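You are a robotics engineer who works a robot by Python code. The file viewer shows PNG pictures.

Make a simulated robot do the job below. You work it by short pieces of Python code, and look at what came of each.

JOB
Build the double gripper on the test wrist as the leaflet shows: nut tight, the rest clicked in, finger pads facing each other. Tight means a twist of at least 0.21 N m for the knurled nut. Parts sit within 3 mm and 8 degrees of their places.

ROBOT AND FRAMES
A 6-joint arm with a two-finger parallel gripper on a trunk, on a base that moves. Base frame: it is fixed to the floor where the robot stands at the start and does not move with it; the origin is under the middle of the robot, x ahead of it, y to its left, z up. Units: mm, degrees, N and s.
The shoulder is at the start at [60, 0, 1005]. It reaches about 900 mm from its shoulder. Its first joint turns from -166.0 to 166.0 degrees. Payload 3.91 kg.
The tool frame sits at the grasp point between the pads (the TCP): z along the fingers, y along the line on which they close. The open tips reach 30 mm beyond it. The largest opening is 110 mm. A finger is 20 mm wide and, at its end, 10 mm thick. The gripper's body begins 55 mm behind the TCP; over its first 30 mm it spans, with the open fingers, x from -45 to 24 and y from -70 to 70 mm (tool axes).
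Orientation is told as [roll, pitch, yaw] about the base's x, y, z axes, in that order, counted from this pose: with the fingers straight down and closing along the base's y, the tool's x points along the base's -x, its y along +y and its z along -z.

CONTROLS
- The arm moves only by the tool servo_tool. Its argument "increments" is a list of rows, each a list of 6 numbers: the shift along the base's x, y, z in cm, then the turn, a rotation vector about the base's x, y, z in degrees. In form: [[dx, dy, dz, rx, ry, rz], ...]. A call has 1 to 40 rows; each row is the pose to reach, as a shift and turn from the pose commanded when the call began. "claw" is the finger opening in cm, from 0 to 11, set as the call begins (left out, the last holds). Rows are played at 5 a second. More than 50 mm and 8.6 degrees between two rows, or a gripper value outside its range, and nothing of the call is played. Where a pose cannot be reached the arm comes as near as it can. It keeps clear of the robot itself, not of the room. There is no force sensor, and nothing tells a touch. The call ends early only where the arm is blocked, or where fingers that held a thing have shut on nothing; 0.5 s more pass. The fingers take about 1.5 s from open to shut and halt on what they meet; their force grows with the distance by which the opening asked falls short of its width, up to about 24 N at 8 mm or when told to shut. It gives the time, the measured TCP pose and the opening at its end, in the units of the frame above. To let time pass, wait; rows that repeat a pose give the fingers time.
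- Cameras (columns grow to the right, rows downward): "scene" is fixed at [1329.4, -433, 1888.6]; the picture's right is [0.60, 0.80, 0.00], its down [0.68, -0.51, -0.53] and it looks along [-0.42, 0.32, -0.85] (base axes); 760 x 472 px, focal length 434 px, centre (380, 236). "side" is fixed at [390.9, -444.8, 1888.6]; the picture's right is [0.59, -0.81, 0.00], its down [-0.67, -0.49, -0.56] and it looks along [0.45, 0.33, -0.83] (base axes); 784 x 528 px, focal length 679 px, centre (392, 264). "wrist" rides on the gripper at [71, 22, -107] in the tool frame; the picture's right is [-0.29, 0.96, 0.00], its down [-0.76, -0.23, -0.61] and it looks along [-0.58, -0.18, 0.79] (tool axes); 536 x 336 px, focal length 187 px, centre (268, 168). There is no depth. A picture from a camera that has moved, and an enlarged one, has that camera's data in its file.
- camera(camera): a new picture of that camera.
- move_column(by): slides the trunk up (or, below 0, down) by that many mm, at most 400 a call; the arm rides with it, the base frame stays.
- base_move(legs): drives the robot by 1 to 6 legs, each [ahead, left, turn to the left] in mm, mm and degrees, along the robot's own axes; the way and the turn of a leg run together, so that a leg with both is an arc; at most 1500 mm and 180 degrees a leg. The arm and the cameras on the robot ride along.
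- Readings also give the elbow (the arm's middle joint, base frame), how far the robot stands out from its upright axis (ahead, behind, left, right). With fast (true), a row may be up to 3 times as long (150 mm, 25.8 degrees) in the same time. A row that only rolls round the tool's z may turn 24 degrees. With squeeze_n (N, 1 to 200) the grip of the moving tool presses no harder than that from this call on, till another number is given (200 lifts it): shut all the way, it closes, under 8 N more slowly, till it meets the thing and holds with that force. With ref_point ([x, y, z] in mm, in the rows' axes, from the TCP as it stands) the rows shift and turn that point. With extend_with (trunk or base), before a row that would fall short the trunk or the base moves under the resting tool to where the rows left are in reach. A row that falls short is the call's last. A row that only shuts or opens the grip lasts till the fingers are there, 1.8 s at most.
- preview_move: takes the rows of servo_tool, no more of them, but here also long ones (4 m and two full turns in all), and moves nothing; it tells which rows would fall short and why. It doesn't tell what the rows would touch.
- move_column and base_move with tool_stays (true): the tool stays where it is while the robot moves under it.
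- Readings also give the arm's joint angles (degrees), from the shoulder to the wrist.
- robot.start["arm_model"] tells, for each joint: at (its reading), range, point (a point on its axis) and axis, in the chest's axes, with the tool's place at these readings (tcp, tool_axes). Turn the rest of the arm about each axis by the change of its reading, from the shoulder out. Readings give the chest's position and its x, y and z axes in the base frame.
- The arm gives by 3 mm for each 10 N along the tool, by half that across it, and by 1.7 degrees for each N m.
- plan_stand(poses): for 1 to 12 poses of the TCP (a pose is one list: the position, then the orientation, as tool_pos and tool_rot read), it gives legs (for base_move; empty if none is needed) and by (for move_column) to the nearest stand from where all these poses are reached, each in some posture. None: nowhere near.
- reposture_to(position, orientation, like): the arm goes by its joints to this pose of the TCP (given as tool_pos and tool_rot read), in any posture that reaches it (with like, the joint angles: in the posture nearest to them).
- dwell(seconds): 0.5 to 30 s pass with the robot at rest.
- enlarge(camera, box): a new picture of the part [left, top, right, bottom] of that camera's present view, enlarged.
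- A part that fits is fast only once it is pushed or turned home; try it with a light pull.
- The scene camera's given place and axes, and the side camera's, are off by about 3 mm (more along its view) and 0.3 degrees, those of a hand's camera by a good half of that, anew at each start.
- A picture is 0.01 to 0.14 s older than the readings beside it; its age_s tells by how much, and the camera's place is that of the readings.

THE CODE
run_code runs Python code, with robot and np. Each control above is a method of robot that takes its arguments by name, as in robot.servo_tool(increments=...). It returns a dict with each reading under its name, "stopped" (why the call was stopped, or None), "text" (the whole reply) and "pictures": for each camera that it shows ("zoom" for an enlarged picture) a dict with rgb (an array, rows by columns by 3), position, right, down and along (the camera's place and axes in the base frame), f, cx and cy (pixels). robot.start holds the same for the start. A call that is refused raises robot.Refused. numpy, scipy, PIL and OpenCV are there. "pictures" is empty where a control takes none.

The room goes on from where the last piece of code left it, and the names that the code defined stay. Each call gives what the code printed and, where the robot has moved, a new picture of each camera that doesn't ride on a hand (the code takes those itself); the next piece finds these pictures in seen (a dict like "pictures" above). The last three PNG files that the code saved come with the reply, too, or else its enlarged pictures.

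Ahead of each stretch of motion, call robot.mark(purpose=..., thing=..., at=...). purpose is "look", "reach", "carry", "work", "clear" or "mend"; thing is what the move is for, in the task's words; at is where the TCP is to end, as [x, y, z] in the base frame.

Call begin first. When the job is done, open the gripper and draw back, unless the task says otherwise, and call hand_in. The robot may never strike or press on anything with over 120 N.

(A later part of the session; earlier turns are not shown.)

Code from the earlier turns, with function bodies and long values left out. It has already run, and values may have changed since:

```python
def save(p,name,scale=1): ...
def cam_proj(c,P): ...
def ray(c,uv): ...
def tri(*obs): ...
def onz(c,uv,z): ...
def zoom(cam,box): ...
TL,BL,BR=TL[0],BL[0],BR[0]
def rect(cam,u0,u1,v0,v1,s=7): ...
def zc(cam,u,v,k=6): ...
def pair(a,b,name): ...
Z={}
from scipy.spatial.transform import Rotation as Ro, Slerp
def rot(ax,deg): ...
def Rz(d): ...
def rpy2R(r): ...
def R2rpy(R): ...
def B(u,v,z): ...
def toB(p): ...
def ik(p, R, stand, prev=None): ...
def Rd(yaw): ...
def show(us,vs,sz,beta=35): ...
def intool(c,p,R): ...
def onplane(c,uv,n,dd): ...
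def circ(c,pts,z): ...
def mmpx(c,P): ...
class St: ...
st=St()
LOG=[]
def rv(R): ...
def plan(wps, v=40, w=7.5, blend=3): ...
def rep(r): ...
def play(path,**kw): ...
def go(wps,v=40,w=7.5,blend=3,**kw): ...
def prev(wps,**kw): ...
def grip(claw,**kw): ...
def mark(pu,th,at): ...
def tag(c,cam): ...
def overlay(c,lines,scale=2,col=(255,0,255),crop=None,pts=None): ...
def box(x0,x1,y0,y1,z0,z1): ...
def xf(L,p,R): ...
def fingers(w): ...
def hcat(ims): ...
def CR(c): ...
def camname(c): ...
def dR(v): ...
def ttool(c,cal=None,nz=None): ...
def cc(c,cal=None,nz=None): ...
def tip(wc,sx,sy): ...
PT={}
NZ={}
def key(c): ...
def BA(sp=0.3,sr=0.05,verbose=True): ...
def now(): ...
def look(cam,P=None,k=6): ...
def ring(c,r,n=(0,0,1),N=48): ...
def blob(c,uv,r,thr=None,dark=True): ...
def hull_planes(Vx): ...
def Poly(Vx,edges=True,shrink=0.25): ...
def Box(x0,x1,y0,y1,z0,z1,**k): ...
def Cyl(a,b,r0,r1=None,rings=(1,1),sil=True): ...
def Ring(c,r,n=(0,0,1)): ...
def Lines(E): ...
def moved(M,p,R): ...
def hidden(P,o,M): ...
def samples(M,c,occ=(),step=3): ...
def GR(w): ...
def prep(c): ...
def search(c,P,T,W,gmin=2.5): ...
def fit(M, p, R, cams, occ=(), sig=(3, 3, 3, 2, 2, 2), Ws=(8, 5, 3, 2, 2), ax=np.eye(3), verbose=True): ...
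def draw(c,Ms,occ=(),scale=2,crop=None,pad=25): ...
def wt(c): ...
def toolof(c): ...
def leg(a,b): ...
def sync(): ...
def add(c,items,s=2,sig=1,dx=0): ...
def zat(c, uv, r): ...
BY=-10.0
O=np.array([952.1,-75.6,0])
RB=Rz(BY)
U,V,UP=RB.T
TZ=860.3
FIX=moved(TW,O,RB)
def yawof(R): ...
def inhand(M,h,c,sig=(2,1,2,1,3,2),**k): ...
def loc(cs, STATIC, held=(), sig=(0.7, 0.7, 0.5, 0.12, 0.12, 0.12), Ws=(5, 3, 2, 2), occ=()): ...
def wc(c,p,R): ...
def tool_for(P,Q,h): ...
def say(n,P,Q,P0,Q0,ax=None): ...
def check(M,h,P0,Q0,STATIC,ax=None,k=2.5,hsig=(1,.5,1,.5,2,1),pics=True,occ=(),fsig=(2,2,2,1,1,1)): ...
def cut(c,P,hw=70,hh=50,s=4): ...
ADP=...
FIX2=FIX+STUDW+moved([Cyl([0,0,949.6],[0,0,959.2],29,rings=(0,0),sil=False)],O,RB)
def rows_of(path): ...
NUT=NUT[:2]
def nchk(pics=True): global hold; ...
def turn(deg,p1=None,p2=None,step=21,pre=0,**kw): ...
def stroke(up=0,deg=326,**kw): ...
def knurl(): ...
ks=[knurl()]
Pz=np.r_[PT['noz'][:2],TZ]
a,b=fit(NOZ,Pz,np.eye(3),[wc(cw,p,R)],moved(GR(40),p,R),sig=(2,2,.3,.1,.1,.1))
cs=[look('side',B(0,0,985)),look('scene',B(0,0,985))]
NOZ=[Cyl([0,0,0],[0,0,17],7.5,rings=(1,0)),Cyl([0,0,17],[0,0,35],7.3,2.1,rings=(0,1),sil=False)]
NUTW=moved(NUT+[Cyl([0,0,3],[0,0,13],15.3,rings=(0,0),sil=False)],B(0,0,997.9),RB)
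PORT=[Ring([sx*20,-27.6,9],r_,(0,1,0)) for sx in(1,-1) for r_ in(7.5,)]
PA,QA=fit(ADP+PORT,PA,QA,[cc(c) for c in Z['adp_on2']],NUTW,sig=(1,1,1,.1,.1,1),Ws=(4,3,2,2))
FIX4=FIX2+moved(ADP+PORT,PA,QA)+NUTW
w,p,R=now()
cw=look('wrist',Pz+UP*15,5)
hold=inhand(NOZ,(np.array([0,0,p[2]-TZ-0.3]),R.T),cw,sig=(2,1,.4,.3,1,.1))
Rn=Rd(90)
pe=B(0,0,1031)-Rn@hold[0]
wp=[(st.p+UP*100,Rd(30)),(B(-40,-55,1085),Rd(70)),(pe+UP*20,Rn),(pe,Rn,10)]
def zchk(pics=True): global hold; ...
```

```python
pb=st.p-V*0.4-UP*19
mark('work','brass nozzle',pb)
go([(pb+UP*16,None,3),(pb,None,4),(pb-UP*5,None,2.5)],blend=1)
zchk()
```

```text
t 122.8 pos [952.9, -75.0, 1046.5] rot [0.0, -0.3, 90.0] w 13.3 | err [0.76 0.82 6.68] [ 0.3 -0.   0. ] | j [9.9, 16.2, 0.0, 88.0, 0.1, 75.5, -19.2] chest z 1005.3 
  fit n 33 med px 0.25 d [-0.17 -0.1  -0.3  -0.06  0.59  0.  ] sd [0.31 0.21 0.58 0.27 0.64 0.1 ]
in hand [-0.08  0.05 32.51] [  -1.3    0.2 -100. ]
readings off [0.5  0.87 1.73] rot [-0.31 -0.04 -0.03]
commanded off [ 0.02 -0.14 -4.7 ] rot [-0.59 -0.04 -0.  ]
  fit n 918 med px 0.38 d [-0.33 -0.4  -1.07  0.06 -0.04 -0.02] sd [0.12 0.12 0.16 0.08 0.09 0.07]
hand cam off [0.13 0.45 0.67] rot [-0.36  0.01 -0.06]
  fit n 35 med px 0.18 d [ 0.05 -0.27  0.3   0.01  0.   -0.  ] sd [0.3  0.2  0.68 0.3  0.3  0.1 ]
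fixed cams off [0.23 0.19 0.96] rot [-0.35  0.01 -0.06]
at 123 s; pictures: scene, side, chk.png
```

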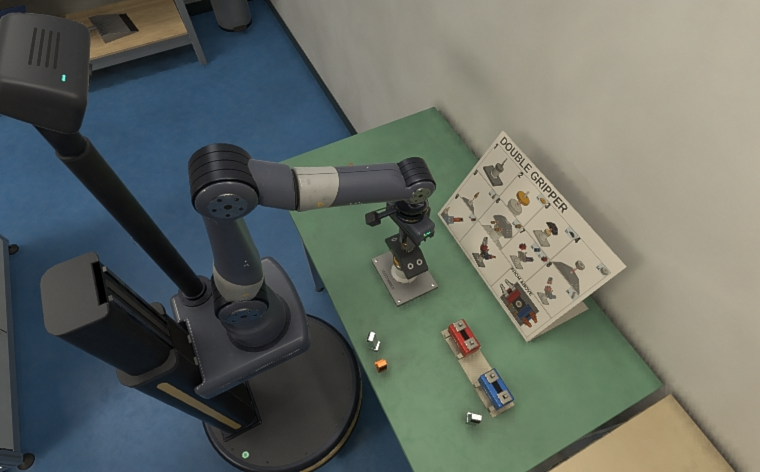

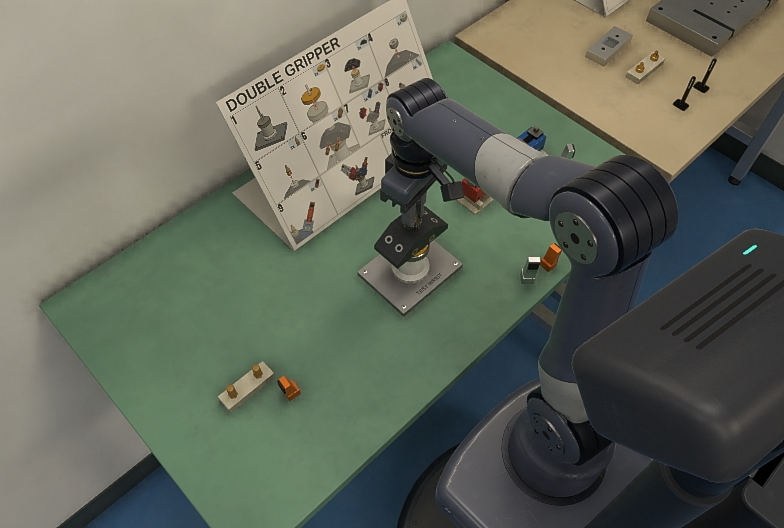

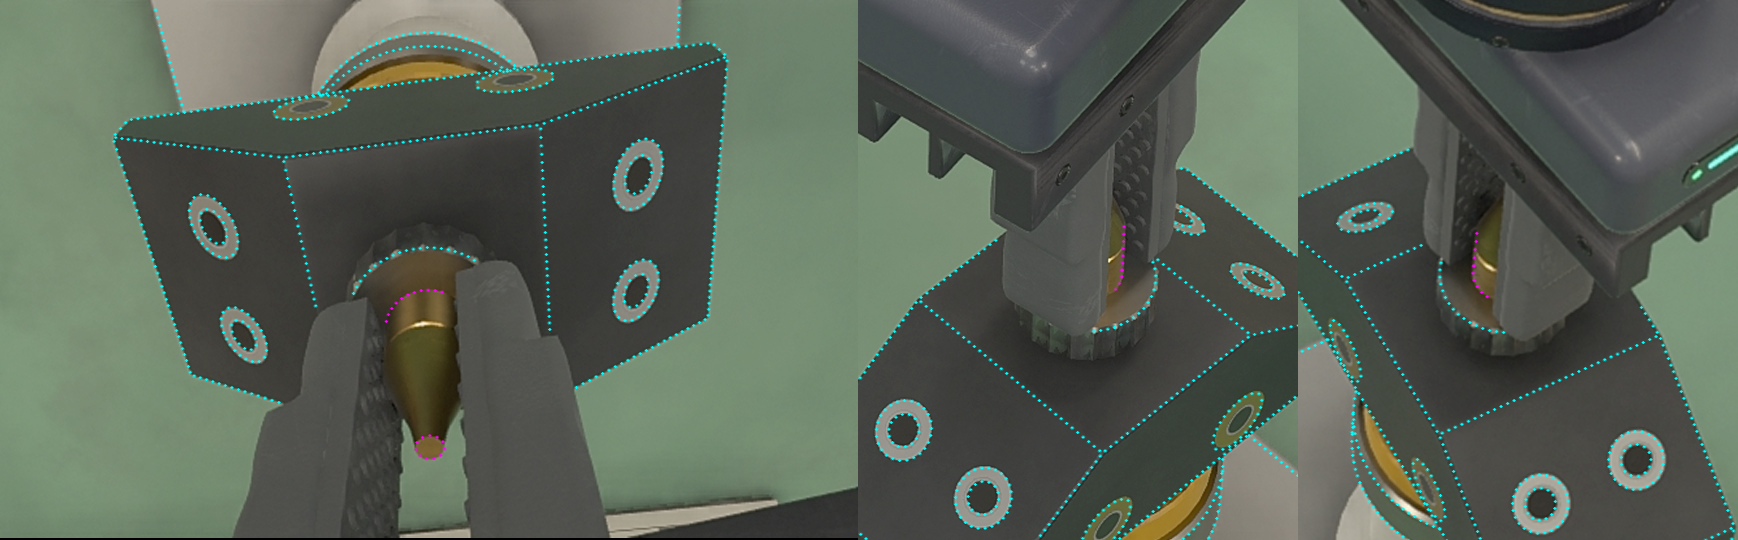

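```python
ca=st.chk
go([(pb+UP*2.4,None,4)],blend=1)
zchk(False); cb=st.chk
save(hcat([cut(cc(x['cf'][0]),B(0,0,1015),70,60) for x in(ca,cb)]),'a.png')
```

```text
t 123.6 pos [952.9, -74.8, 1046.6] rot [0.0, 0.1, 89.9] w 13.2 | err [ 0.76  1.02 -0.62] [-0.1  0.  -0.1] | j [9.8, 16.2, 0.0, 87.8, 0.0, 76.0, -19.0] chest z 1004.9 
  fit n 31 med px 0.23 d [-0.01 -0.04 -0.03 -0.03  0.02  0.  ] sd [0.31 0.2  0.58 0.27 0.63 0.1 ]
in hand [-0.09  0.   32.48] [  -1.3    0.2 -100. ]
readings off [0.94 0.68 1.59] rot [-0.17 -0.03 -0.12]
commanded off [ 0.06 -0.12  2.74] rot [-0.03  0.03 -0.  ]
  fit n 918 med px 0.44 d [-0.04 -0.76 -0.87  0.07 -0.03 -0.03] sd [0.13 0.12 0.16 0.08 0.09 0.07]
hand cam off [0.17 0.48 0.72] rot [-0.21  0.03 -0.15]
  fit n 35 med px 0.18 d [ 0.   -0.32  0.34  0.01  0.   -0.  ] sd [0.3  0.2  0.67 0.3  0.3  0.1 ]
fixed cams off [0.23 0.16 1.06] rot [-0.2   0.04 -0.15]
at 124 s; pictures: scene, side, a.png
```

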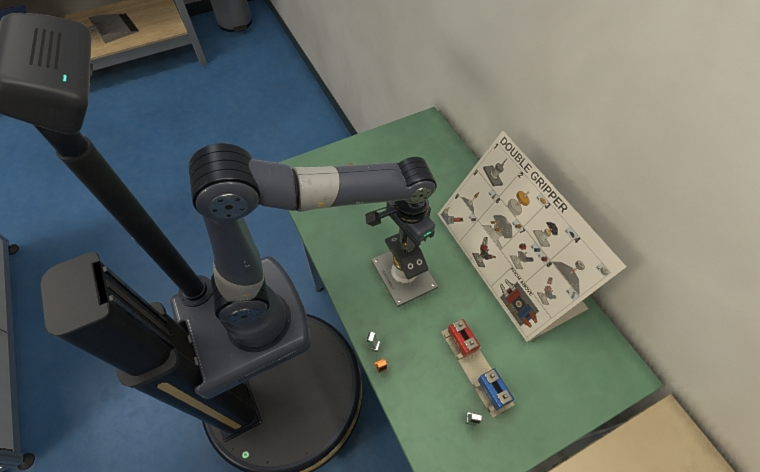

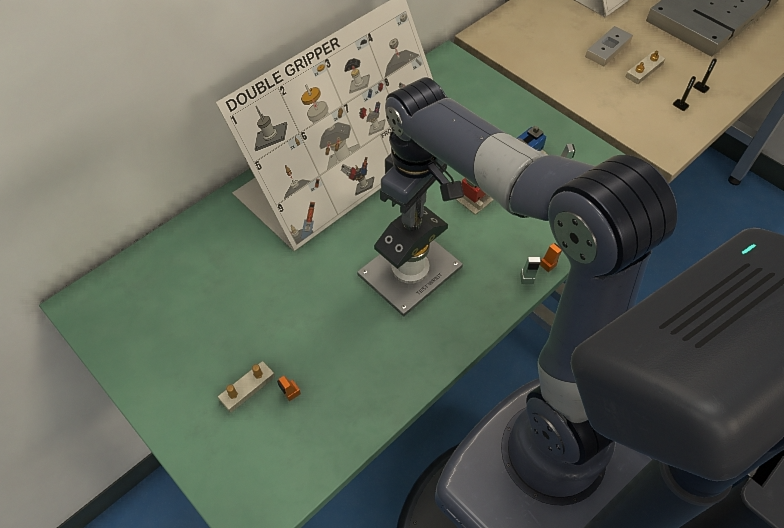

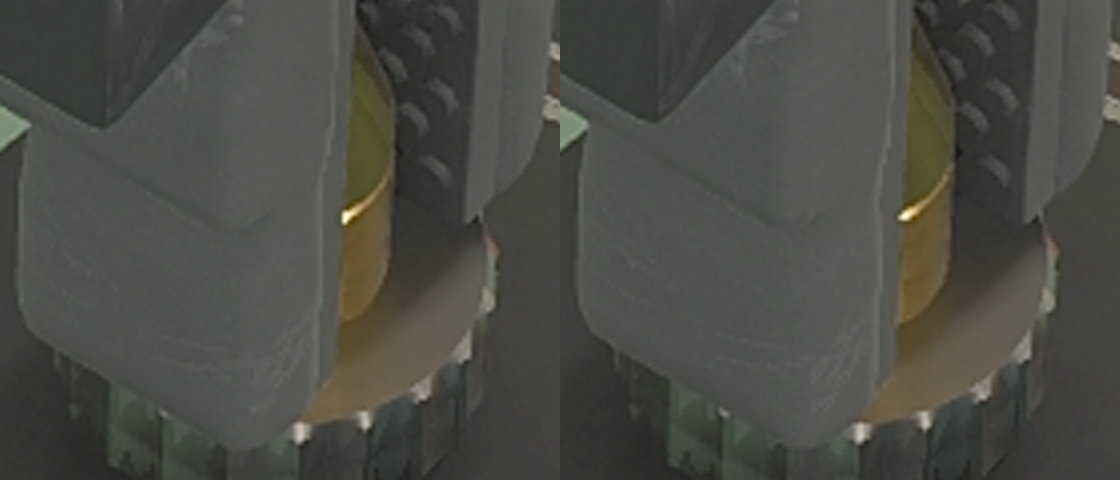

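```python
mark('clear','brass nozzle',B(0,0,1100))
grip(3.2)
cw=look('wrist',B(0,0,1000),3); p,R=loc([cw],FIX4,occ=moved(NOZ,B(0,0,1012.8),RB)); print('hand sprang by',p-cb['p'])
print([PT[n] for n in('s1','s2','k1','k2','k3','k4')])
def hexp(r,z0,z1): return Poly([[r*np.cos(a),r*np.sin(a),z] for a in np.radians(np.arange(0,360,60)) for z in(z0,z1)])
SIL=[hexp(7.7,0,5),Cyl([0,0,5],[0,0,26],6.5,6.2,rings=(0,0)),Cyl([0,0,25.9],[0,0,26],6.2,rings=(0,0),sil=False)]
HZ0=np.mean([PT[n][2] for n in('k1','k2','k3','k4')])
ca1=wc(Z['a1s'],*Z['a1s']['pose']); cams=[cc(Z['sil'][0]),cc(Z['sil'][1]),cc(Z['s1b'][0],nz=NZ[key(Z['s1b'][0])])]
SP={}
for n in('s1','s2'):
    SP[n]=fit(SIL,np.r_[PT[n][:2],HZ0+.2],Rz(BY),cams,sig=(.6,.6,.5,.1,.1,12),Ws=(5,3,2,2)); print(toB(SP[n][0]),yawof(SP[n][1]))
save(hcat([draw(c,[moved(SIL,*SP['s2'])],scale=4,crop=True,pad=70) for c in cams+[ca1]]),'a.png')
STAND=(815,-505.5,80.6,1004.6)
def jpath(wps,**k):
    q=np.array(st.last['joint angles'])[[0,1,3,4,5,6]]; Q=[]
    for p,R in plan(wps,**k): q=ik(p,R,STAND,q); Q.append(q)
    Q=np.array(Q); print('rows',len(Q),'min',Q.min(0).round(),'max',Q.max(0).round(),'step',np.abs(np.diff(Q,axis=0)).max(0).round()); return Q
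```

```text
t 125.2 pos [952.9, -76.3, 1048.3] rot [0.0, 0.1, 89.9] w 31.5 | err [ 0.76 -0.48  1.08] [-0.1  0.  -0.1] | j [9.8, 16.0, 0.0, 87.8, 0.0, 76.2, -19.0] chest z 1005.2 
  fit n 914 med px 0.44 d [-0.03 -0.47 -1.07  0.04 -0.02 -0.01] sd [0.13 0.13 0.16 0.08 0.09 0.07]
hand sprang by [-0.41 -1.    1.52]
[array([586.57,   8.2 , 903.03]), array([635.82,  -0.41, 903.01]), array([569.68,  26.22, 875.43]), array([564.96,  -2.77, 875.42]), array([652.69, -17.85, 875.46]), array([657.64,  10.91, 875.42])]
  fit n 218 med px 0.61 d [-0.07  0.47  0.08 -0.   -0.    2.67] sd [0.11 0.1  0.25 0.1  0.1  2.76]
[-374.68   19.51  875.72] -7.328680779292663
  fit n 210 med px 0.57 d [-0.12  0.5   0.11 -0.    0.   -0.15] sd [0.11 0.11 0.26 0.1  0.1  3.23]
[-324.73   19.6   875.74] -10.15272023925183
at 125 s; pictures: scene, side, a.png
```

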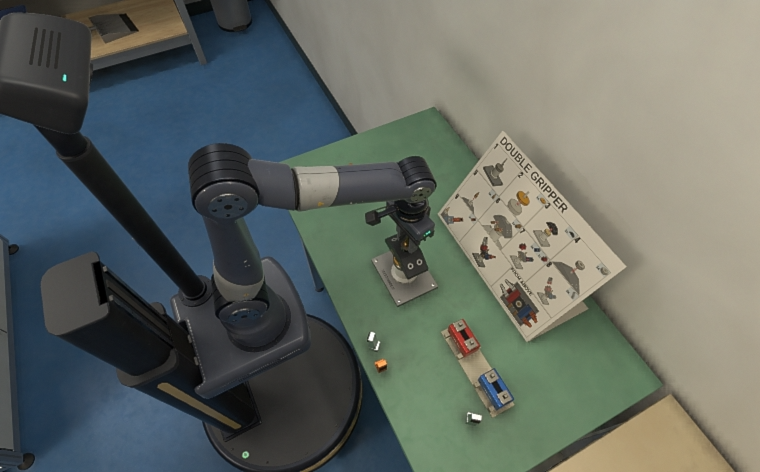

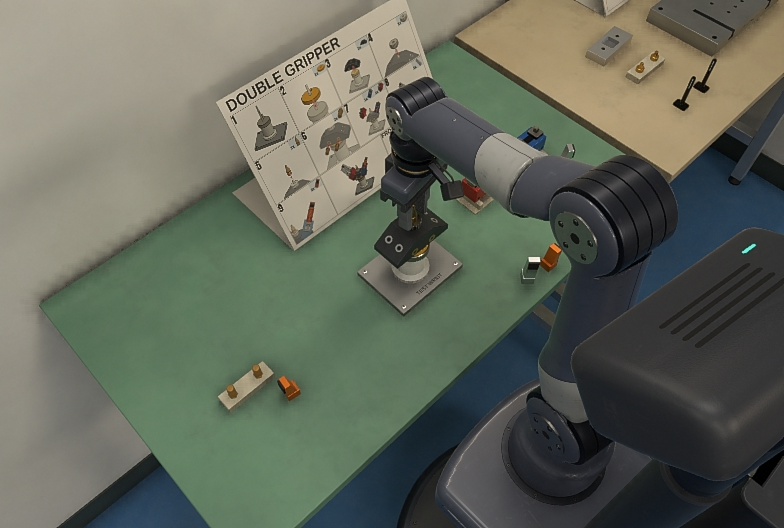

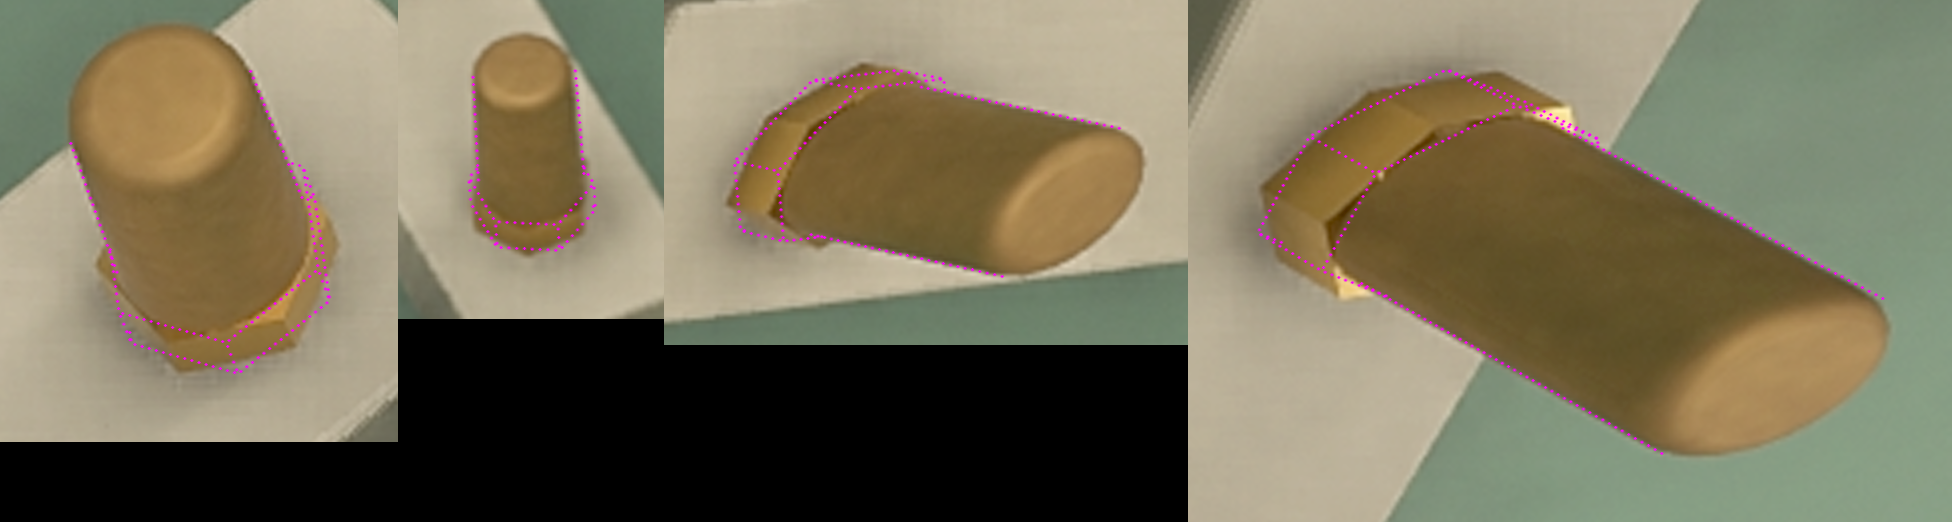

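```python
SIL=[hexp(7.7,0,4.6),Cyl([0,0,4.6],[0,0,25.5],6.45,6.0,rings=(0,0)),Ring([0,0,26.3],5.8)]
for n in('s1','s2'):
    SP[n]=fit(SIL,np.r_[PT[n][:2],HZ0+.2],Rz(BY+30),cams,sig=(.6,.6,.5,.1,.1,5),Ws=(4,3,2,2)); print(toB(SP[n][0]),yawof(SP[n][1]))
BETA=35; Rp=Rz(30)@rot(V,90-BETA)@Rd(BY); Ri=rot(QA[:,0],BETA)@Rd(yawof(QA)+90)
def silgrip(n): return SP[n][0]+UP*19-21*Rp[:,2]
pg=silgrip('s2')
wp=[(B(0,0,1098),None,25),(pg-35*Rp[:,2]+UP*120,Rp),(pg-30*Rp[:,2]+UP*6,Rp,28)]
Q=jpath(wp,w=8.2); prev(wp,w=8.2)
for p,R in plan(wp,w=8.2)[::2]: print(toB(p+30*R[:,2]).round(),toB(p-205*R[:,2]).round(),toB(p+R@[-46,0,-60]).round())
mark('reach','first silencer',pg)
go(wp,w=8.2)
def silview(n):
    w,p,R=now(); cw=look('wrist',SP[n][0]+UP*12,3.5)
    HOLDER=moved([Box(-44.7,44.7,-14.7,14.7,-15,-0.3,edges=False)],(SP['s1'][0]+SP['s2'][0])/2,RB)
    M=moved(SIL,*SP[n])+HOLDER
    p,R=loc([cw],M,sig=(1,1,1,.1,.1,.1),Ws=(8,5,3,2)); print('tool by part',p-st.p)
    save(hcat([draw(wc(cw,p,R),[M],moved(GR(cw['w']),p,R),1.6),look('side',SP[n][0]+UP*25,4)['rgb']]),'a.png'); return p
p=silview('s2')
```

```text
fit n 349 med px 0.35 d [-0.02  0.39  0.2   0.    0.   -0.27] sd [0.09 0.09 0.14 0.1  0.1  1.56]
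[-374.61   19.43  875.83] 19.727600716304696
  fit n 335 med px 0.40 d [-0.14  0.41  0.15  0.    0.    0.25] sd [0.09 0.09 0.15 0.1  0.1  1.57]
[-324.74   19.5   875.78] 20.245134733590262
rows 20 min [ -9.  15.  67.   0.  77. -19.] max [ 10.  50.  87.  50. 103.  59.] step [2. 3. 3. 6. 4. 8.]
20 every row is in reach
[   0.   -0. 1022.] [   0.   -0. 1257.] [  -8.   45. 1112.]
[  -5.    0. 1049.] [  -3.    3. 1284.] [ -11.   47. 1139.]
[ -40.    2. 1061.] [ -25.   30. 1294.] [ -36.   58. 1145.]
[ -97.    6. 1053.] [ -54.   67. 1276.] [ -73.   73. 1125.]
[-154.   11. 1046.] [ -78.   96. 1251.] [-111.   81. 1103.]
[-212.   17. 1039.] [-101.  116. 1221.] [-150.   85. 1080.]
[-270.   24. 1033.] [-124.  126. 1187.] [-191.   83. 1057.]
[-304.   29. 1006.] [-139.  126. 1143.] [-218.   80. 1021.]
[-309.   29.  954.] [-142.  125. 1089.] [-222.   79.  968.]
[-310.   28.  918.] [-143.  124. 1053.] [-223.   78.  932.]
t 129.9 pos [675.0, 14.4, 930.4] rot [0.1, 54.9, 20.2] w 31.5 | err [0.06 0.12 0.36] [ 0.09 -0.07  0.12] | j [-8.4, 49.6, 0.0, 75.0, 50.1, 85.1, 50.4] chest z 1005.3 
tool by cam [675.13  15.08 929.64] [ 0.11 55.01 20.21] err [ 0.19  0.8  -0.4 ] [0.06 0.03 0.12]
  fit n 121 med px 0.59 d [-0.01  0.37 -0.09 -0.   -0.    0.  ] sd [0.41 0.19 0.79 0.1  0.1  0.1 ]
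tool by part [ 0.24  0.42 -0.45]
at 130 s; pictures: scene, side, a.png
```

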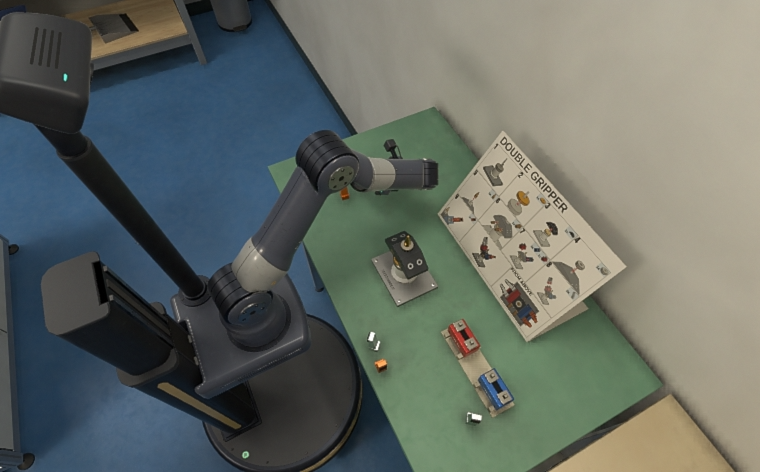

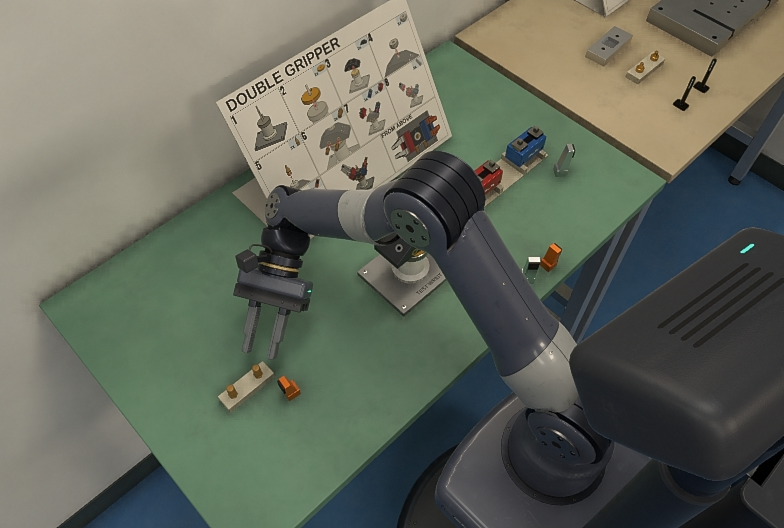

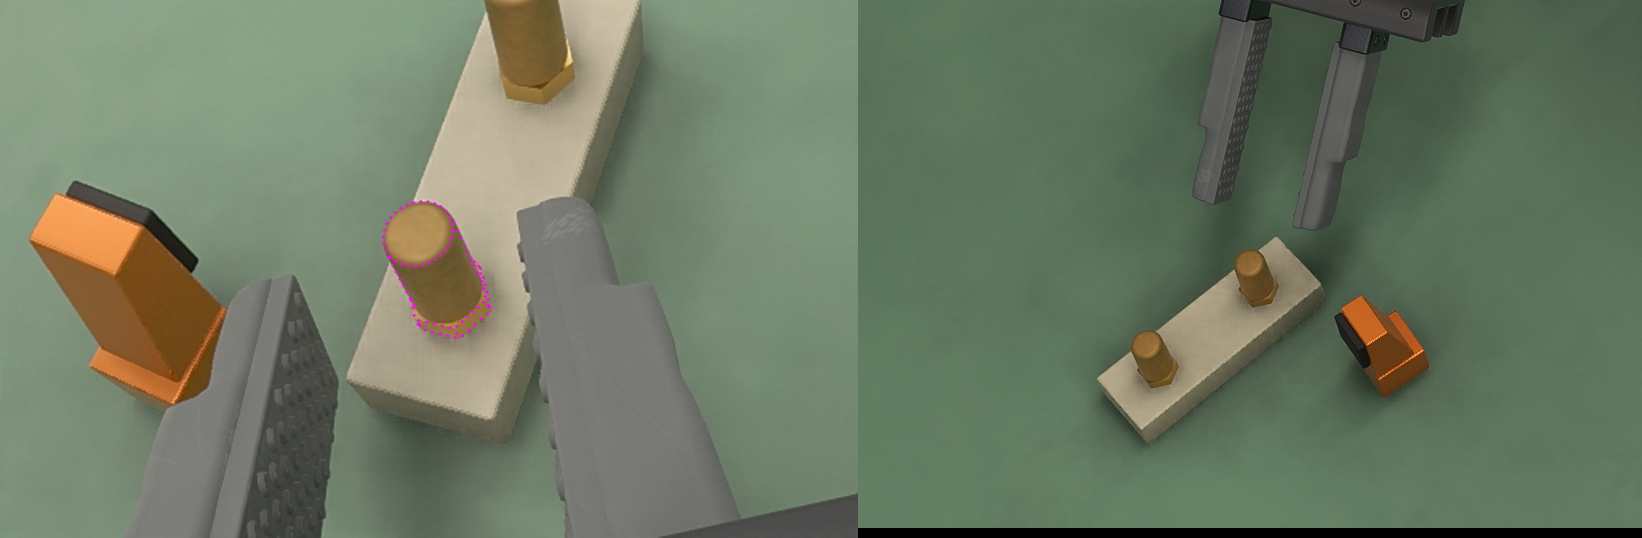

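```python
def siltake(n,p):
    global hold
    pg=silgrip(n)-(p-st.p)*[1,1,0]
    go([(pg,None,14)],blend=2); grip(0)
    w,p,R=now(); cw=look('wrist',SP[n][0]+UP*12,5)
    hold=inhand(SIL,(R.T@(SP[n][0]-p),R.T@SP[n][1]),cw,sig=(1,1,1,.3,.5,.3)); print(hold[0],hold[1][:,2])
    assert 8<cw['w']<15
    go([(st.p+UP*16,None,6),(st.p+UP*40,None,14)],blend=1)
mark('reach','first silencer',pg)
siltake('s2',p)
w,p,R=now(); P=p+R@hold[0]
cw=look('wrist',P,5); cs=look('side',P); cn=look('scene',P)
hold=inhand(SIL,hold,cw,sig=(.5,.5,.5,.3,.5,.3)); print(hold[0],hold[1][:,2])
M=moved(SIL,p+R@hold[0],R@hold[1]); G=moved(GR(cw['w']),p,R)
save(hcat([draw(wc(cw,p,R),[M],G,3,True,150),draw(cc(cs),[M],G,4,True,150),draw(cc(cn),[M],G,4,True,150)]),'a.png')
```

```text
t 131.4 pos [650.5, 6.3, 907.3] rot [0.1, 54.8, 20.0] w 31.5 | err [-1.1   0.84  0.47] [ 0.12 -0.17 -0.08] | j [-11.0, 50.8, 0.0, 77.6, 51.9, 81.1, 48.7] chest z 1005.3 
t 132.1 pos [650.7, 6.7, 907.5] rot [0.0, 54.9, 20.0] w 11.6 | err [-0.9   1.24  0.67] [ 0.03 -0.09  0.  ] | j [-11.0, 50.9, 0.0, 77.5, 51.8, 81.2, 48.8] chest z 1005.3 
tool by cam [651.05   6.59 907.02] [-0.11 55.02 20.02] err [-0.56  1.13  0.19] [-0.07  0.    0.11]
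  fit n 68 med px 0.36 d [ 0.35  0.95  0.3   0.04 -0.03  0.06] sd [0.44 0.22 0.72 0.29 0.38 0.28]
[-15.68   0.08  31.88] [ 0.82  0.   -0.57]
t 133.7 pos [651.2, 4.8, 946.6] rot [-0.1, 54.9, 20.0] w 11.6 | err [-0.4  -0.66 -0.23] [-0.02 -0.11  0.08] | j [-11.0, 46.7, 0.0, 76.8, 51.3, 84.2, 52.7] chest z 1005.3 
tool by cam [651.58   5.14 946.32] [-0.16 54.91 19.98] err [-0.02 -0.32 -0.51] [-0.05 -0.12  0.11]
  fit n 70 med px 0.25 d [0.02 0.03 0.01 0.01 0.03 0.03] sd [0.26 0.16 0.41 0.29 0.36 0.28]
[-15.66   0.1   31.9 ] [ 0.82  0.   -0.57]
at 134 s; pictures: scene, side, a.png
```

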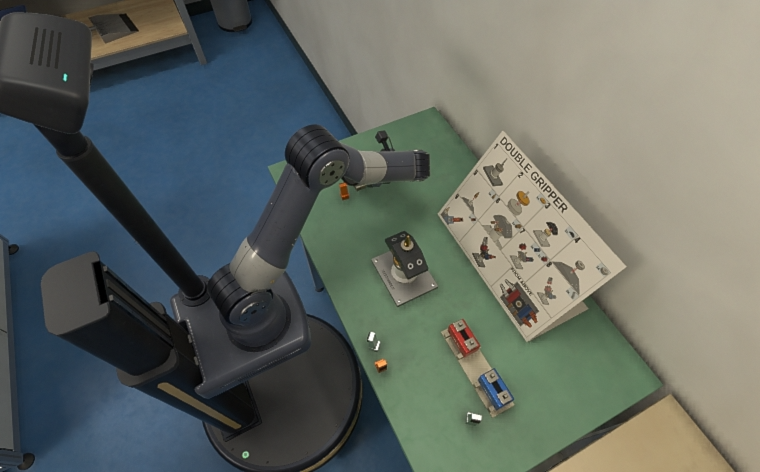

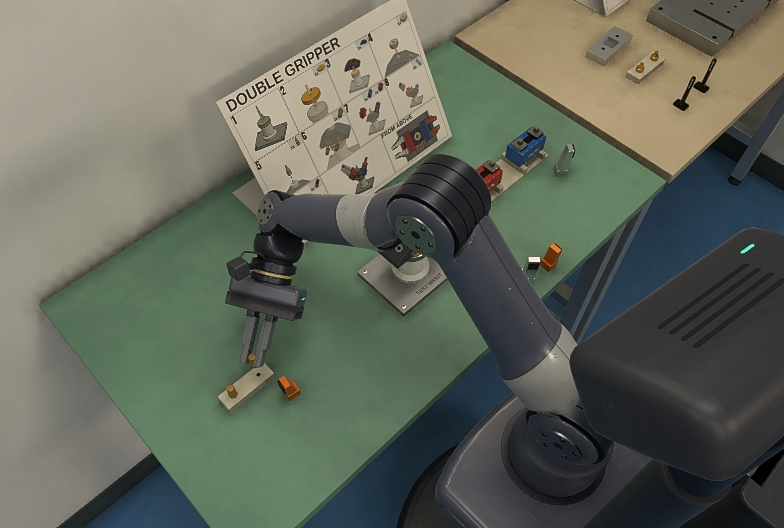

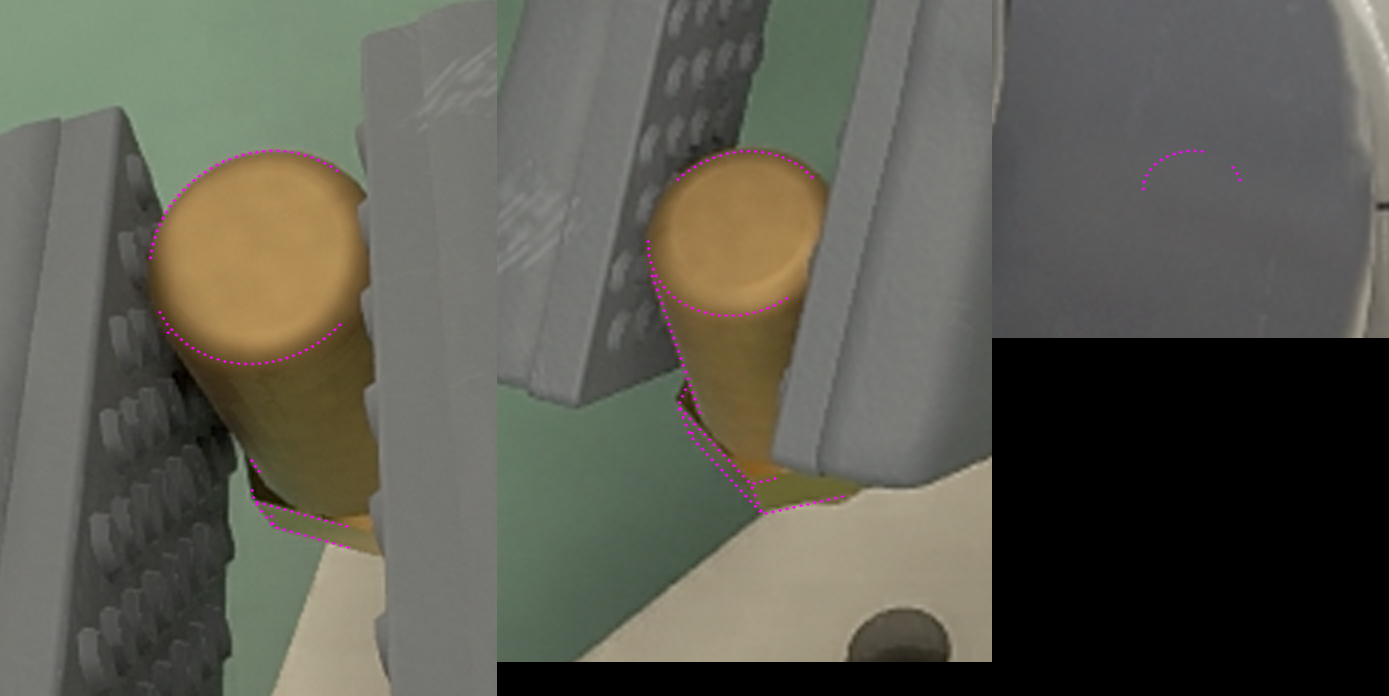

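```python
def cloud(M,step=5):
    P=[]
    for s in M:
        for e in s['E']:
            for a,b in zip(e[:-1],e[1:]): P.append(np.linspace(a,b,int(np.linalg.norm(b-a)/step)+2))
    return np.concatenate(P)
def bbox(u,v,hu,hv,z1,z0=860): return cloud(moved([Box(u-hu,u+hu,v-hv,v+hv,z0,z1)],O,RB))
def uv_(n): return toB(PT[n])[:2]
OBST={'adapter':cloud(moved(ADP,PA,QA)),'nozzle':np.r_[bbox(0,0,7,7,1048,1012),bbox(0,0,14,14,1012,998)],'post':bbox(0,0,28,28,958),'plate':bbox(0,0,74,59,872),
 'leaflet':np.array([BL+(BR-BL)*a+(TL-BL)*b for a in np.linspace(0,1,30) for b in np.linspace(0,1,20)]),
 'o1':bbox(-305,-38,15,15,910),'g1':bbox(140,-157,16,16,931),'o2':bbox(189,-163,14,14,910),'g2':bbox(380,-38,16,16,931),'red':bbox(224,35,38,18,934),'blue':bbox(353,35,38,18,934),'s1':bbox(-374.6,19.4,7,7,903),'block':bbox(-350,19.4,45,15,876)}
def clear(wps,width,held=(),skip=(),**k):
    M=GR(width)+[Box(52,100,0,48,-145,-92,edges=False),Box(-55,55,-55,55,-260,-150,edges=False)]+list(held); out={}
    for p,R in plan(wps,**k):
        for n,P in OBST.items():
            if n in skip: continue
            X=(P-p)@R; d=min((X@s['eq'][:,:3].T+s['eq'][:,3]).max(1).min() for s in M if s['eq'] is not None); out[n]=min(out.get(n,1e9),d)
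    print('clear',{n:int(d) for n,d in out.items() if d<70}); return min(out.values())
NOZW=moved(NOZ,B(0.1,0.1,1012.8),RB)
FIX5=FIX+moved([Cyl([0,0,949.6],[0,0,959.2],29,rings=(0,0),sil=False)],O,RB)+moved(ADP+PORT,PA,QA)+NUTW+NOZW
def port(sx): return PA+QA@[sx*20,-27.5,9]
def silcarry(sx):
    pe=port(sx)-QA[:,1]*16-Ri@hold[0]
    Rm=Slerp([0,1],Ro.from_matrix([st.R,Ri]))(0.5).as_matrix()
    wp=[(B(-170,-70,1000),Rm),(pe-V*40+UP*3,Ri),(pe,Ri,14)]
    jpath(wp,w=8); d=clear(wp,12,moved(SIL,*hold),w=8); prev(wp,w=8); assert d>8
    mark('carry','silencer',port(sx)-Ri@hold[0]); go(wp,w=8)
def schk(sx,pics=True):
    global hold
    Q0=np.c_[-QA[:,2],QA[:,0],-QA[:,1]]; Qh=st.R@hold[1]
    Q0=min([Q0@Rz(60*k) for k in range(6)],key=lambda Q:np.linalg.norm(rv(Q@Qh.T)))
    hold=check(SIL,hold,port(sx),Q0,FIX5,ax=QA,k=3,hsig=(.6,.3,.6,1,.4,.4),fsig=(1,1,1,.4,.3,.3),pics=pics)
print(np.linalg.det(np.c_[-QA[:,2],QA[:,0],-QA[:,1]]))
silcarry(1); schk(1)
```

```text
1.0
rows 19 min [-11. -10.  77.   8.  26. -49.] max [ 26.  46. 130.  50.  84.  52.] step [ 7.  6.  5.  8.  6. 17.]
clear {'adapter': 15, 'nozzle': 29, 'post': 15, 'plate': 66, 'leaflet': 56, 'o1': 17, 'g1': 62, 's1': 39, 'block': 33}
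19 every row is in reach
t 138.4 pos [959.6, -152.5, 987.0] rot [0.2, -35.1, 80.1] w 11.6 | err [ 0.65 -0.04  0.94] [0.13 0.15 0.04] | j [23.7, -3.4, 0.0, 127.1, 30.3, 26.9, -46.8] chest z 1004.7 
  fit n 45 med px 0.40 d [-0.09 -0.02 -0.06  0.05  0.02  0.01] sd [0.32 0.22 0.5  0.87 0.37 0.38]
in hand [-15.75   0.08  31.84] [ 81.9   0.1 -57.4]
readings off [  0.62 -15.59   1.17] rot [ 0.    0.04 -0.04]
commanded off [  0.02 -15.96   0.1 ] rot [-0.03 -0.12 -0.04]
  fit n 413 med px 0.78 d [-1.11 -0.79 -0.51  0.14 -0.11 -0.09] sd [0.27 0.19 0.28 0.09 0.1  0.1 ]
hand cam off [ -0.23 -16.24   0.07] rot [-0.1   0.21 -0.04]
  fit n 101 med px 0.45 d [ 0.16 -0.46  0.31  0.01 -0.    0.  ] sd [0.18 0.18 0.31 0.4  0.3  0.3 ]
fixed cams off [  0.01 -16.67   0.37] rot [-0.09  0.21 -0.03]
at 138 s; pictures: scene, side, chk.png
```

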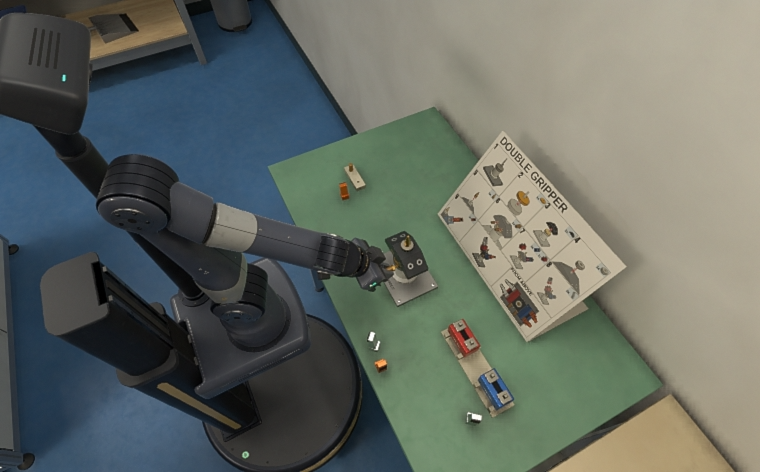

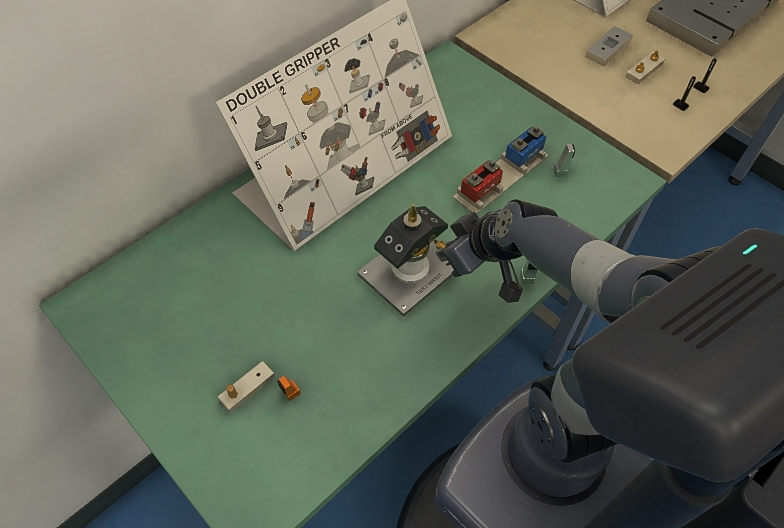

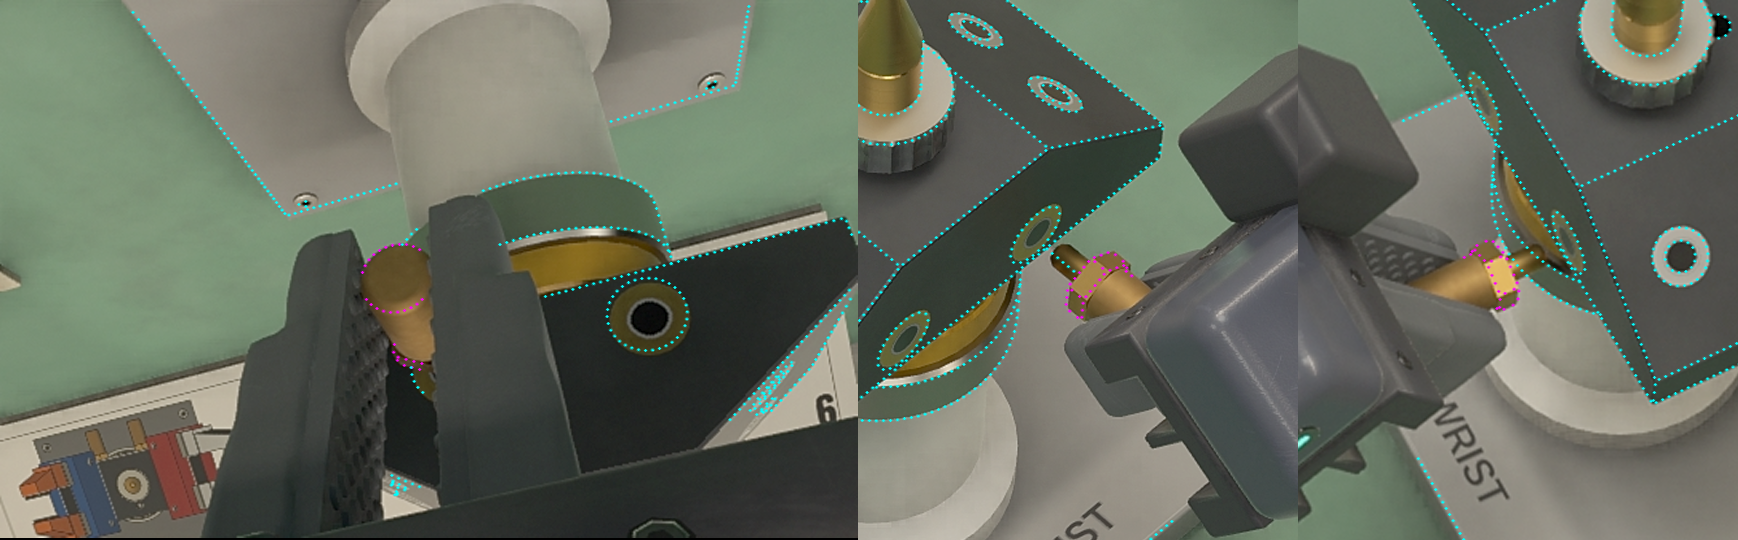

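```python
PORT=[Ring([sx*20,-27.7,9],r_,(0,1,0)) for sx in(1,-1) for r_ in(8.0,3.5)]
SIL=SIL[:3]+[Cyl([0,0,-8],[0,0,0],3,rings=(0,0))]
FIX5=FIX+moved([Cyl([0,0,949.6],[0,0,959.2],29,rings=(0,0),sil=False)],O,RB)+moved(ADP+PORT,PA,QA)+NUTW+NOZW
k=st.chk; G=moved(GR(11.6),k['p'],k['R']); cs3=[wc(k['cw'],k['p'],k['R'])]+[cc(c) for c in k['cf']]
for sub in (cs3,cs3[:1],cs3[1:2],cs3[2:]): fit(PORT,PA,QA,sub,G+moved(SIL,*k['A']),sig=(1,.1,1,.01,.01,.01),Ws=(3,2,2),ax=QA)
schk(1,False); k=st.chk
Ms=[moved(SIL,*k['B']),moved(PORT,PA,QA)]
save(hcat([draw(wc(k['cw'],k['p'],k['R']),Ms,G,3,True)]+[draw(cc(c),Ms,G,3,True) for c in k['cf']]),'a.png')
```

```text
fit n 258 med px 0.53 d [-0.08 -0.06  0.33  0.    0.   -0.  ] sd [0.15 0.08 0.18 0.01 0.01 0.01]
  fit n 64 med px 0.89 d [-0.35  0.01  0.59 -0.    0.   -0.  ] sd [0.2  0.1  0.2  0.01 0.01 0.01]
  fit n 119 med px 0.46 d [ 0.5  -0.    0.12  0.    0.    0.  ] sd [0.26 0.1  0.29 0.01 0.01 0.01]
  fit n 79 med px 0.27 d [-0.29 -0.01 -0.24  0.   -0.   -0.  ] sd [0.46 0.09 0.53 0.01 0.01 0.01]
  fit n 45 med px 0.53 d [-0.   -0.01 -0.01  0.05  0.01  0.02] sd [0.32 0.22 0.5  0.88 0.37 0.38]
in hand [-15.75   0.07  31.83] [ 81.9   0.2 -57.4]
readings off [  0.63 -15.59   1.17] rot [-0.01  0.   -0.09]
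commanded off [  0.04 -15.97   0.11] rot [-0.04 -0.15 -0.09]
  fit n 440 med px 0.70 d [-1.29 -0.74 -0.38  0.14 -0.09 -0.08] sd [0.25 0.18 0.28 0.09 0.1  0.1 ]
hand cam off [ -0.17 -16.47   0.08] rot [-0.1   0.17 -0.07]
  fit n 124 med px 0.42 d [ 0.13 -0.27  0.27  0.   -0.    0.01] sd [0.15 0.17 0.26 0.39 0.3  0.29]
fixed cams off [  0.   -16.71   0.35] rot [-0.1   0.17 -0.06]
at 138 s; pictures: a.png
```

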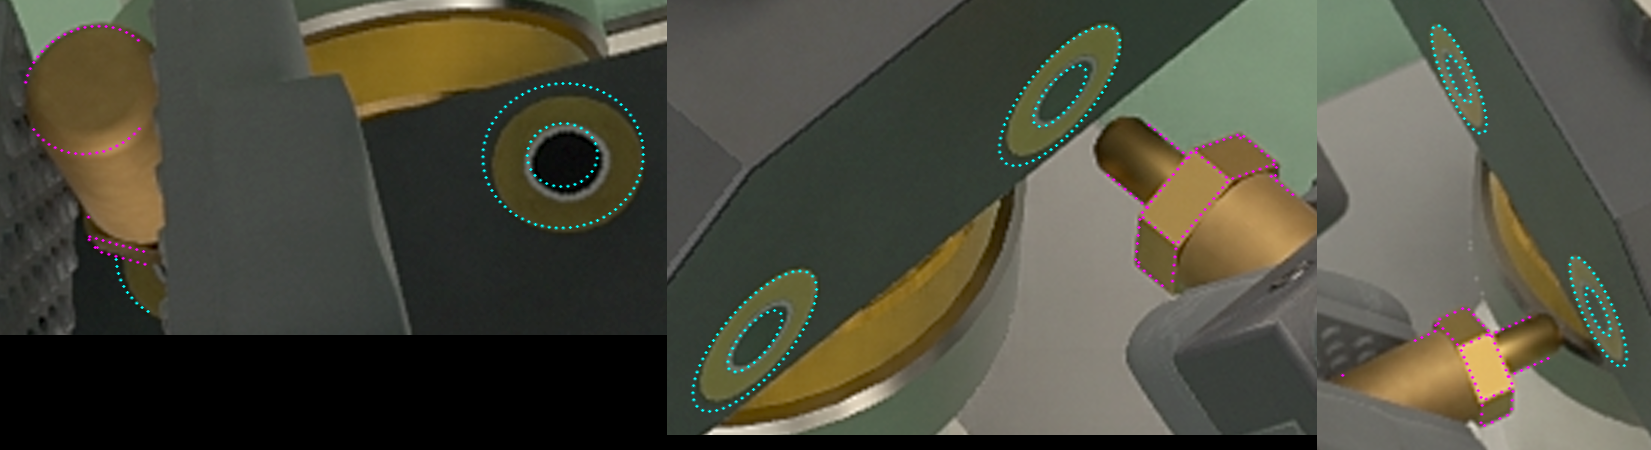

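```python
PORT=[Ring([sx*20,-27.7,9.1],r_,(0,1,0)) for sx in(1,-1) for r_ in(7.5,3.5)]
FIX5=FIX+moved([Cyl([0,0,949.6],[0,0,959.2],29,rings=(0,0),sil=False)],O,RB)+moved(ADP+PORT,PA,QA)+NUTW+NOZW
def give(F): F=np.array(F,float); z=st.R[:,2]; return 0.15*F+0.15*(F@z)*z
N=QA[:,1]
pb=st.p+N*16.6+QA[:,0]*0.1
mark('work','first silencer',pb)
go([(pb,None,3.5),(pb+give(N*18),None,2)],blend=1)
schk(1)
```

```text
t 140.2 pos [961.0, -137.6, 988.4] rot [0.2, -35.1, 80.1] w 11.6 | err [-1.5  -5.01  3.6 ] [0.13 0.15 0.04] | j [22.0, -0.7, 0.0, 124.7, 28.9, 25.9, -44.2] chest z 1005.3 
  fit n 46 med px 1.02 d [-0.04 -0.02 -0.08  0.03  0.03  0.01] sd [0.32 0.22 0.51 0.88 0.38 0.38]
in hand [-15.78   0.04  31.75] [ 81.9   0.2 -57.4]
readings off [-0.16 -0.85  2.48] rot [-0.03 -0.11 -0.11]
commanded off [ 0.16  4.2  -1.07] rot [-0.07 -0.17 -0.11]
  fit n 564 med px 0.58 d [-0.92  0.21 -0.17 -0.01 -0.12 -0.  ] sd [0.16 0.14 0.21 0.1  0.09 0.11]
hand cam off [ 0.05 -1.54  1.75] rot [-0.15 -0.11 -0.12]
  fit n 105 med px 0.52 d [ 0.05  0.53 -0.25  0.01 -0.    0.  ] sd [0.19 0.19 0.32 0.4  0.3  0.3 ]
fixed cams off [ 0.01 -1.01  1.5 ] rot [-0.14 -0.11 -0.12]
at 140 s; pictures: scene, side, chk.png
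```

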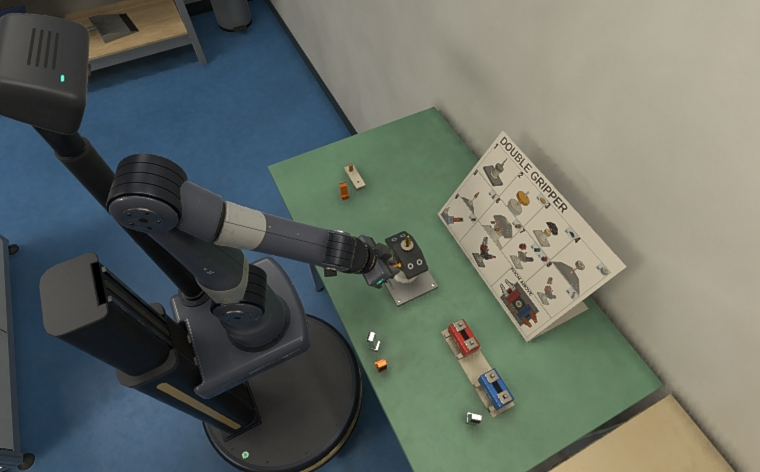

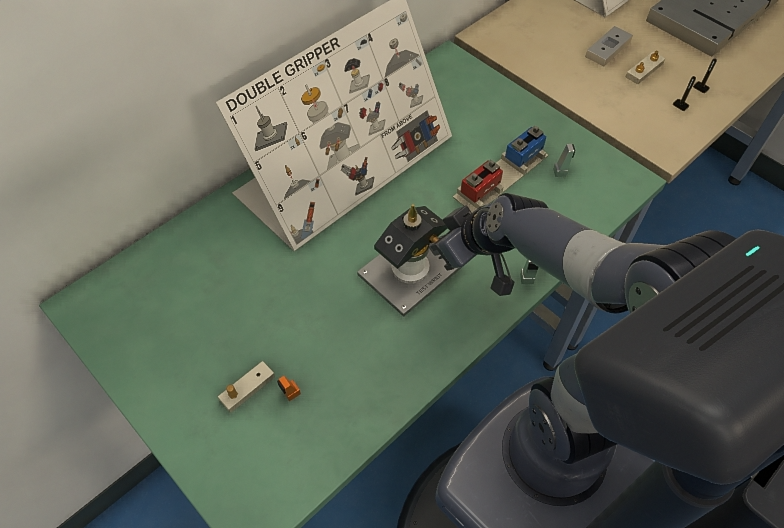

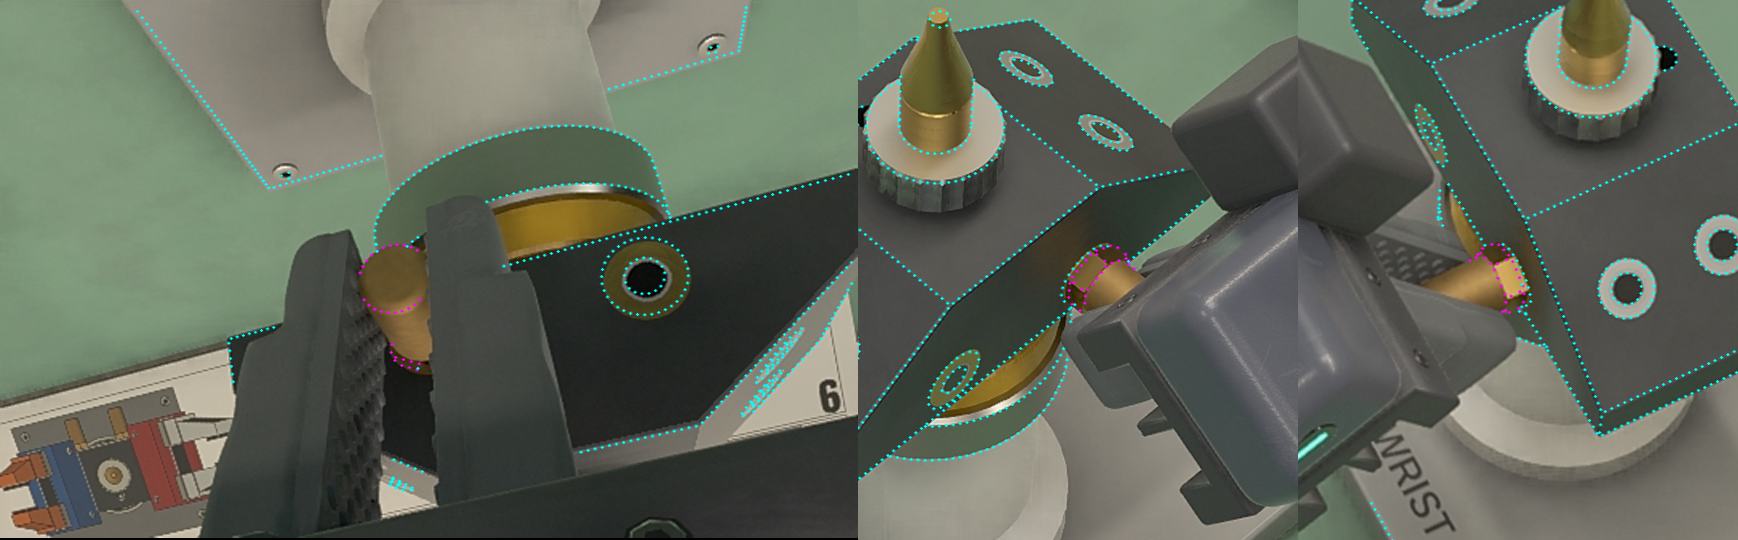

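```python
k=st.chk; G=moved(GR(11.6),k['p'],k['R'])
Q0=min([np.c_[-QA[:,2],QA[:,0],-QA[:,1]]@Rz(60*i) for i in range(6)],key=lambda Q:np.linalg.norm(rv(Q@k['A'][1].T)))
Bf=fit(SIL,*k['B'],[cc(c) for c in k['cf']]+[wc(k['cw'],k['p'],k['R'])],G+FIX5,sig=(2,2,2,4,3,3),Ws=(5,3,2,2),ax=QA); say('free',*Bf,port(1),Q0,QA)
Ms=[moved(SIL,*Bf),moved(PORT[2:4]+PORT[:0],PA,QA)[:0]+moved(PORT[:2],PA,QA)]
save(hcat([draw(wc(k['cw'],k['p'],k['R']),Ms,G,4,True,60)]+[draw(cc(c),Ms,G,5,True,60) for c in k['cf']]),'a.png')
save(hcat([cut(cc(c),port(1),60,50,6) for c in k['cf']]),'b.png')
```

```text
fit n 150 med px 0.55 d [ 0.04  0.1  -0.1  -0.25 -0.12  0.44] sd [0.22 0.19 0.34 0.98 1.81 0.97]
free off [ 0.05 -0.91  1.4 ] rot [-0.39 -0.23  0.32]
at 140 s; pictures: a.png, b.png
```

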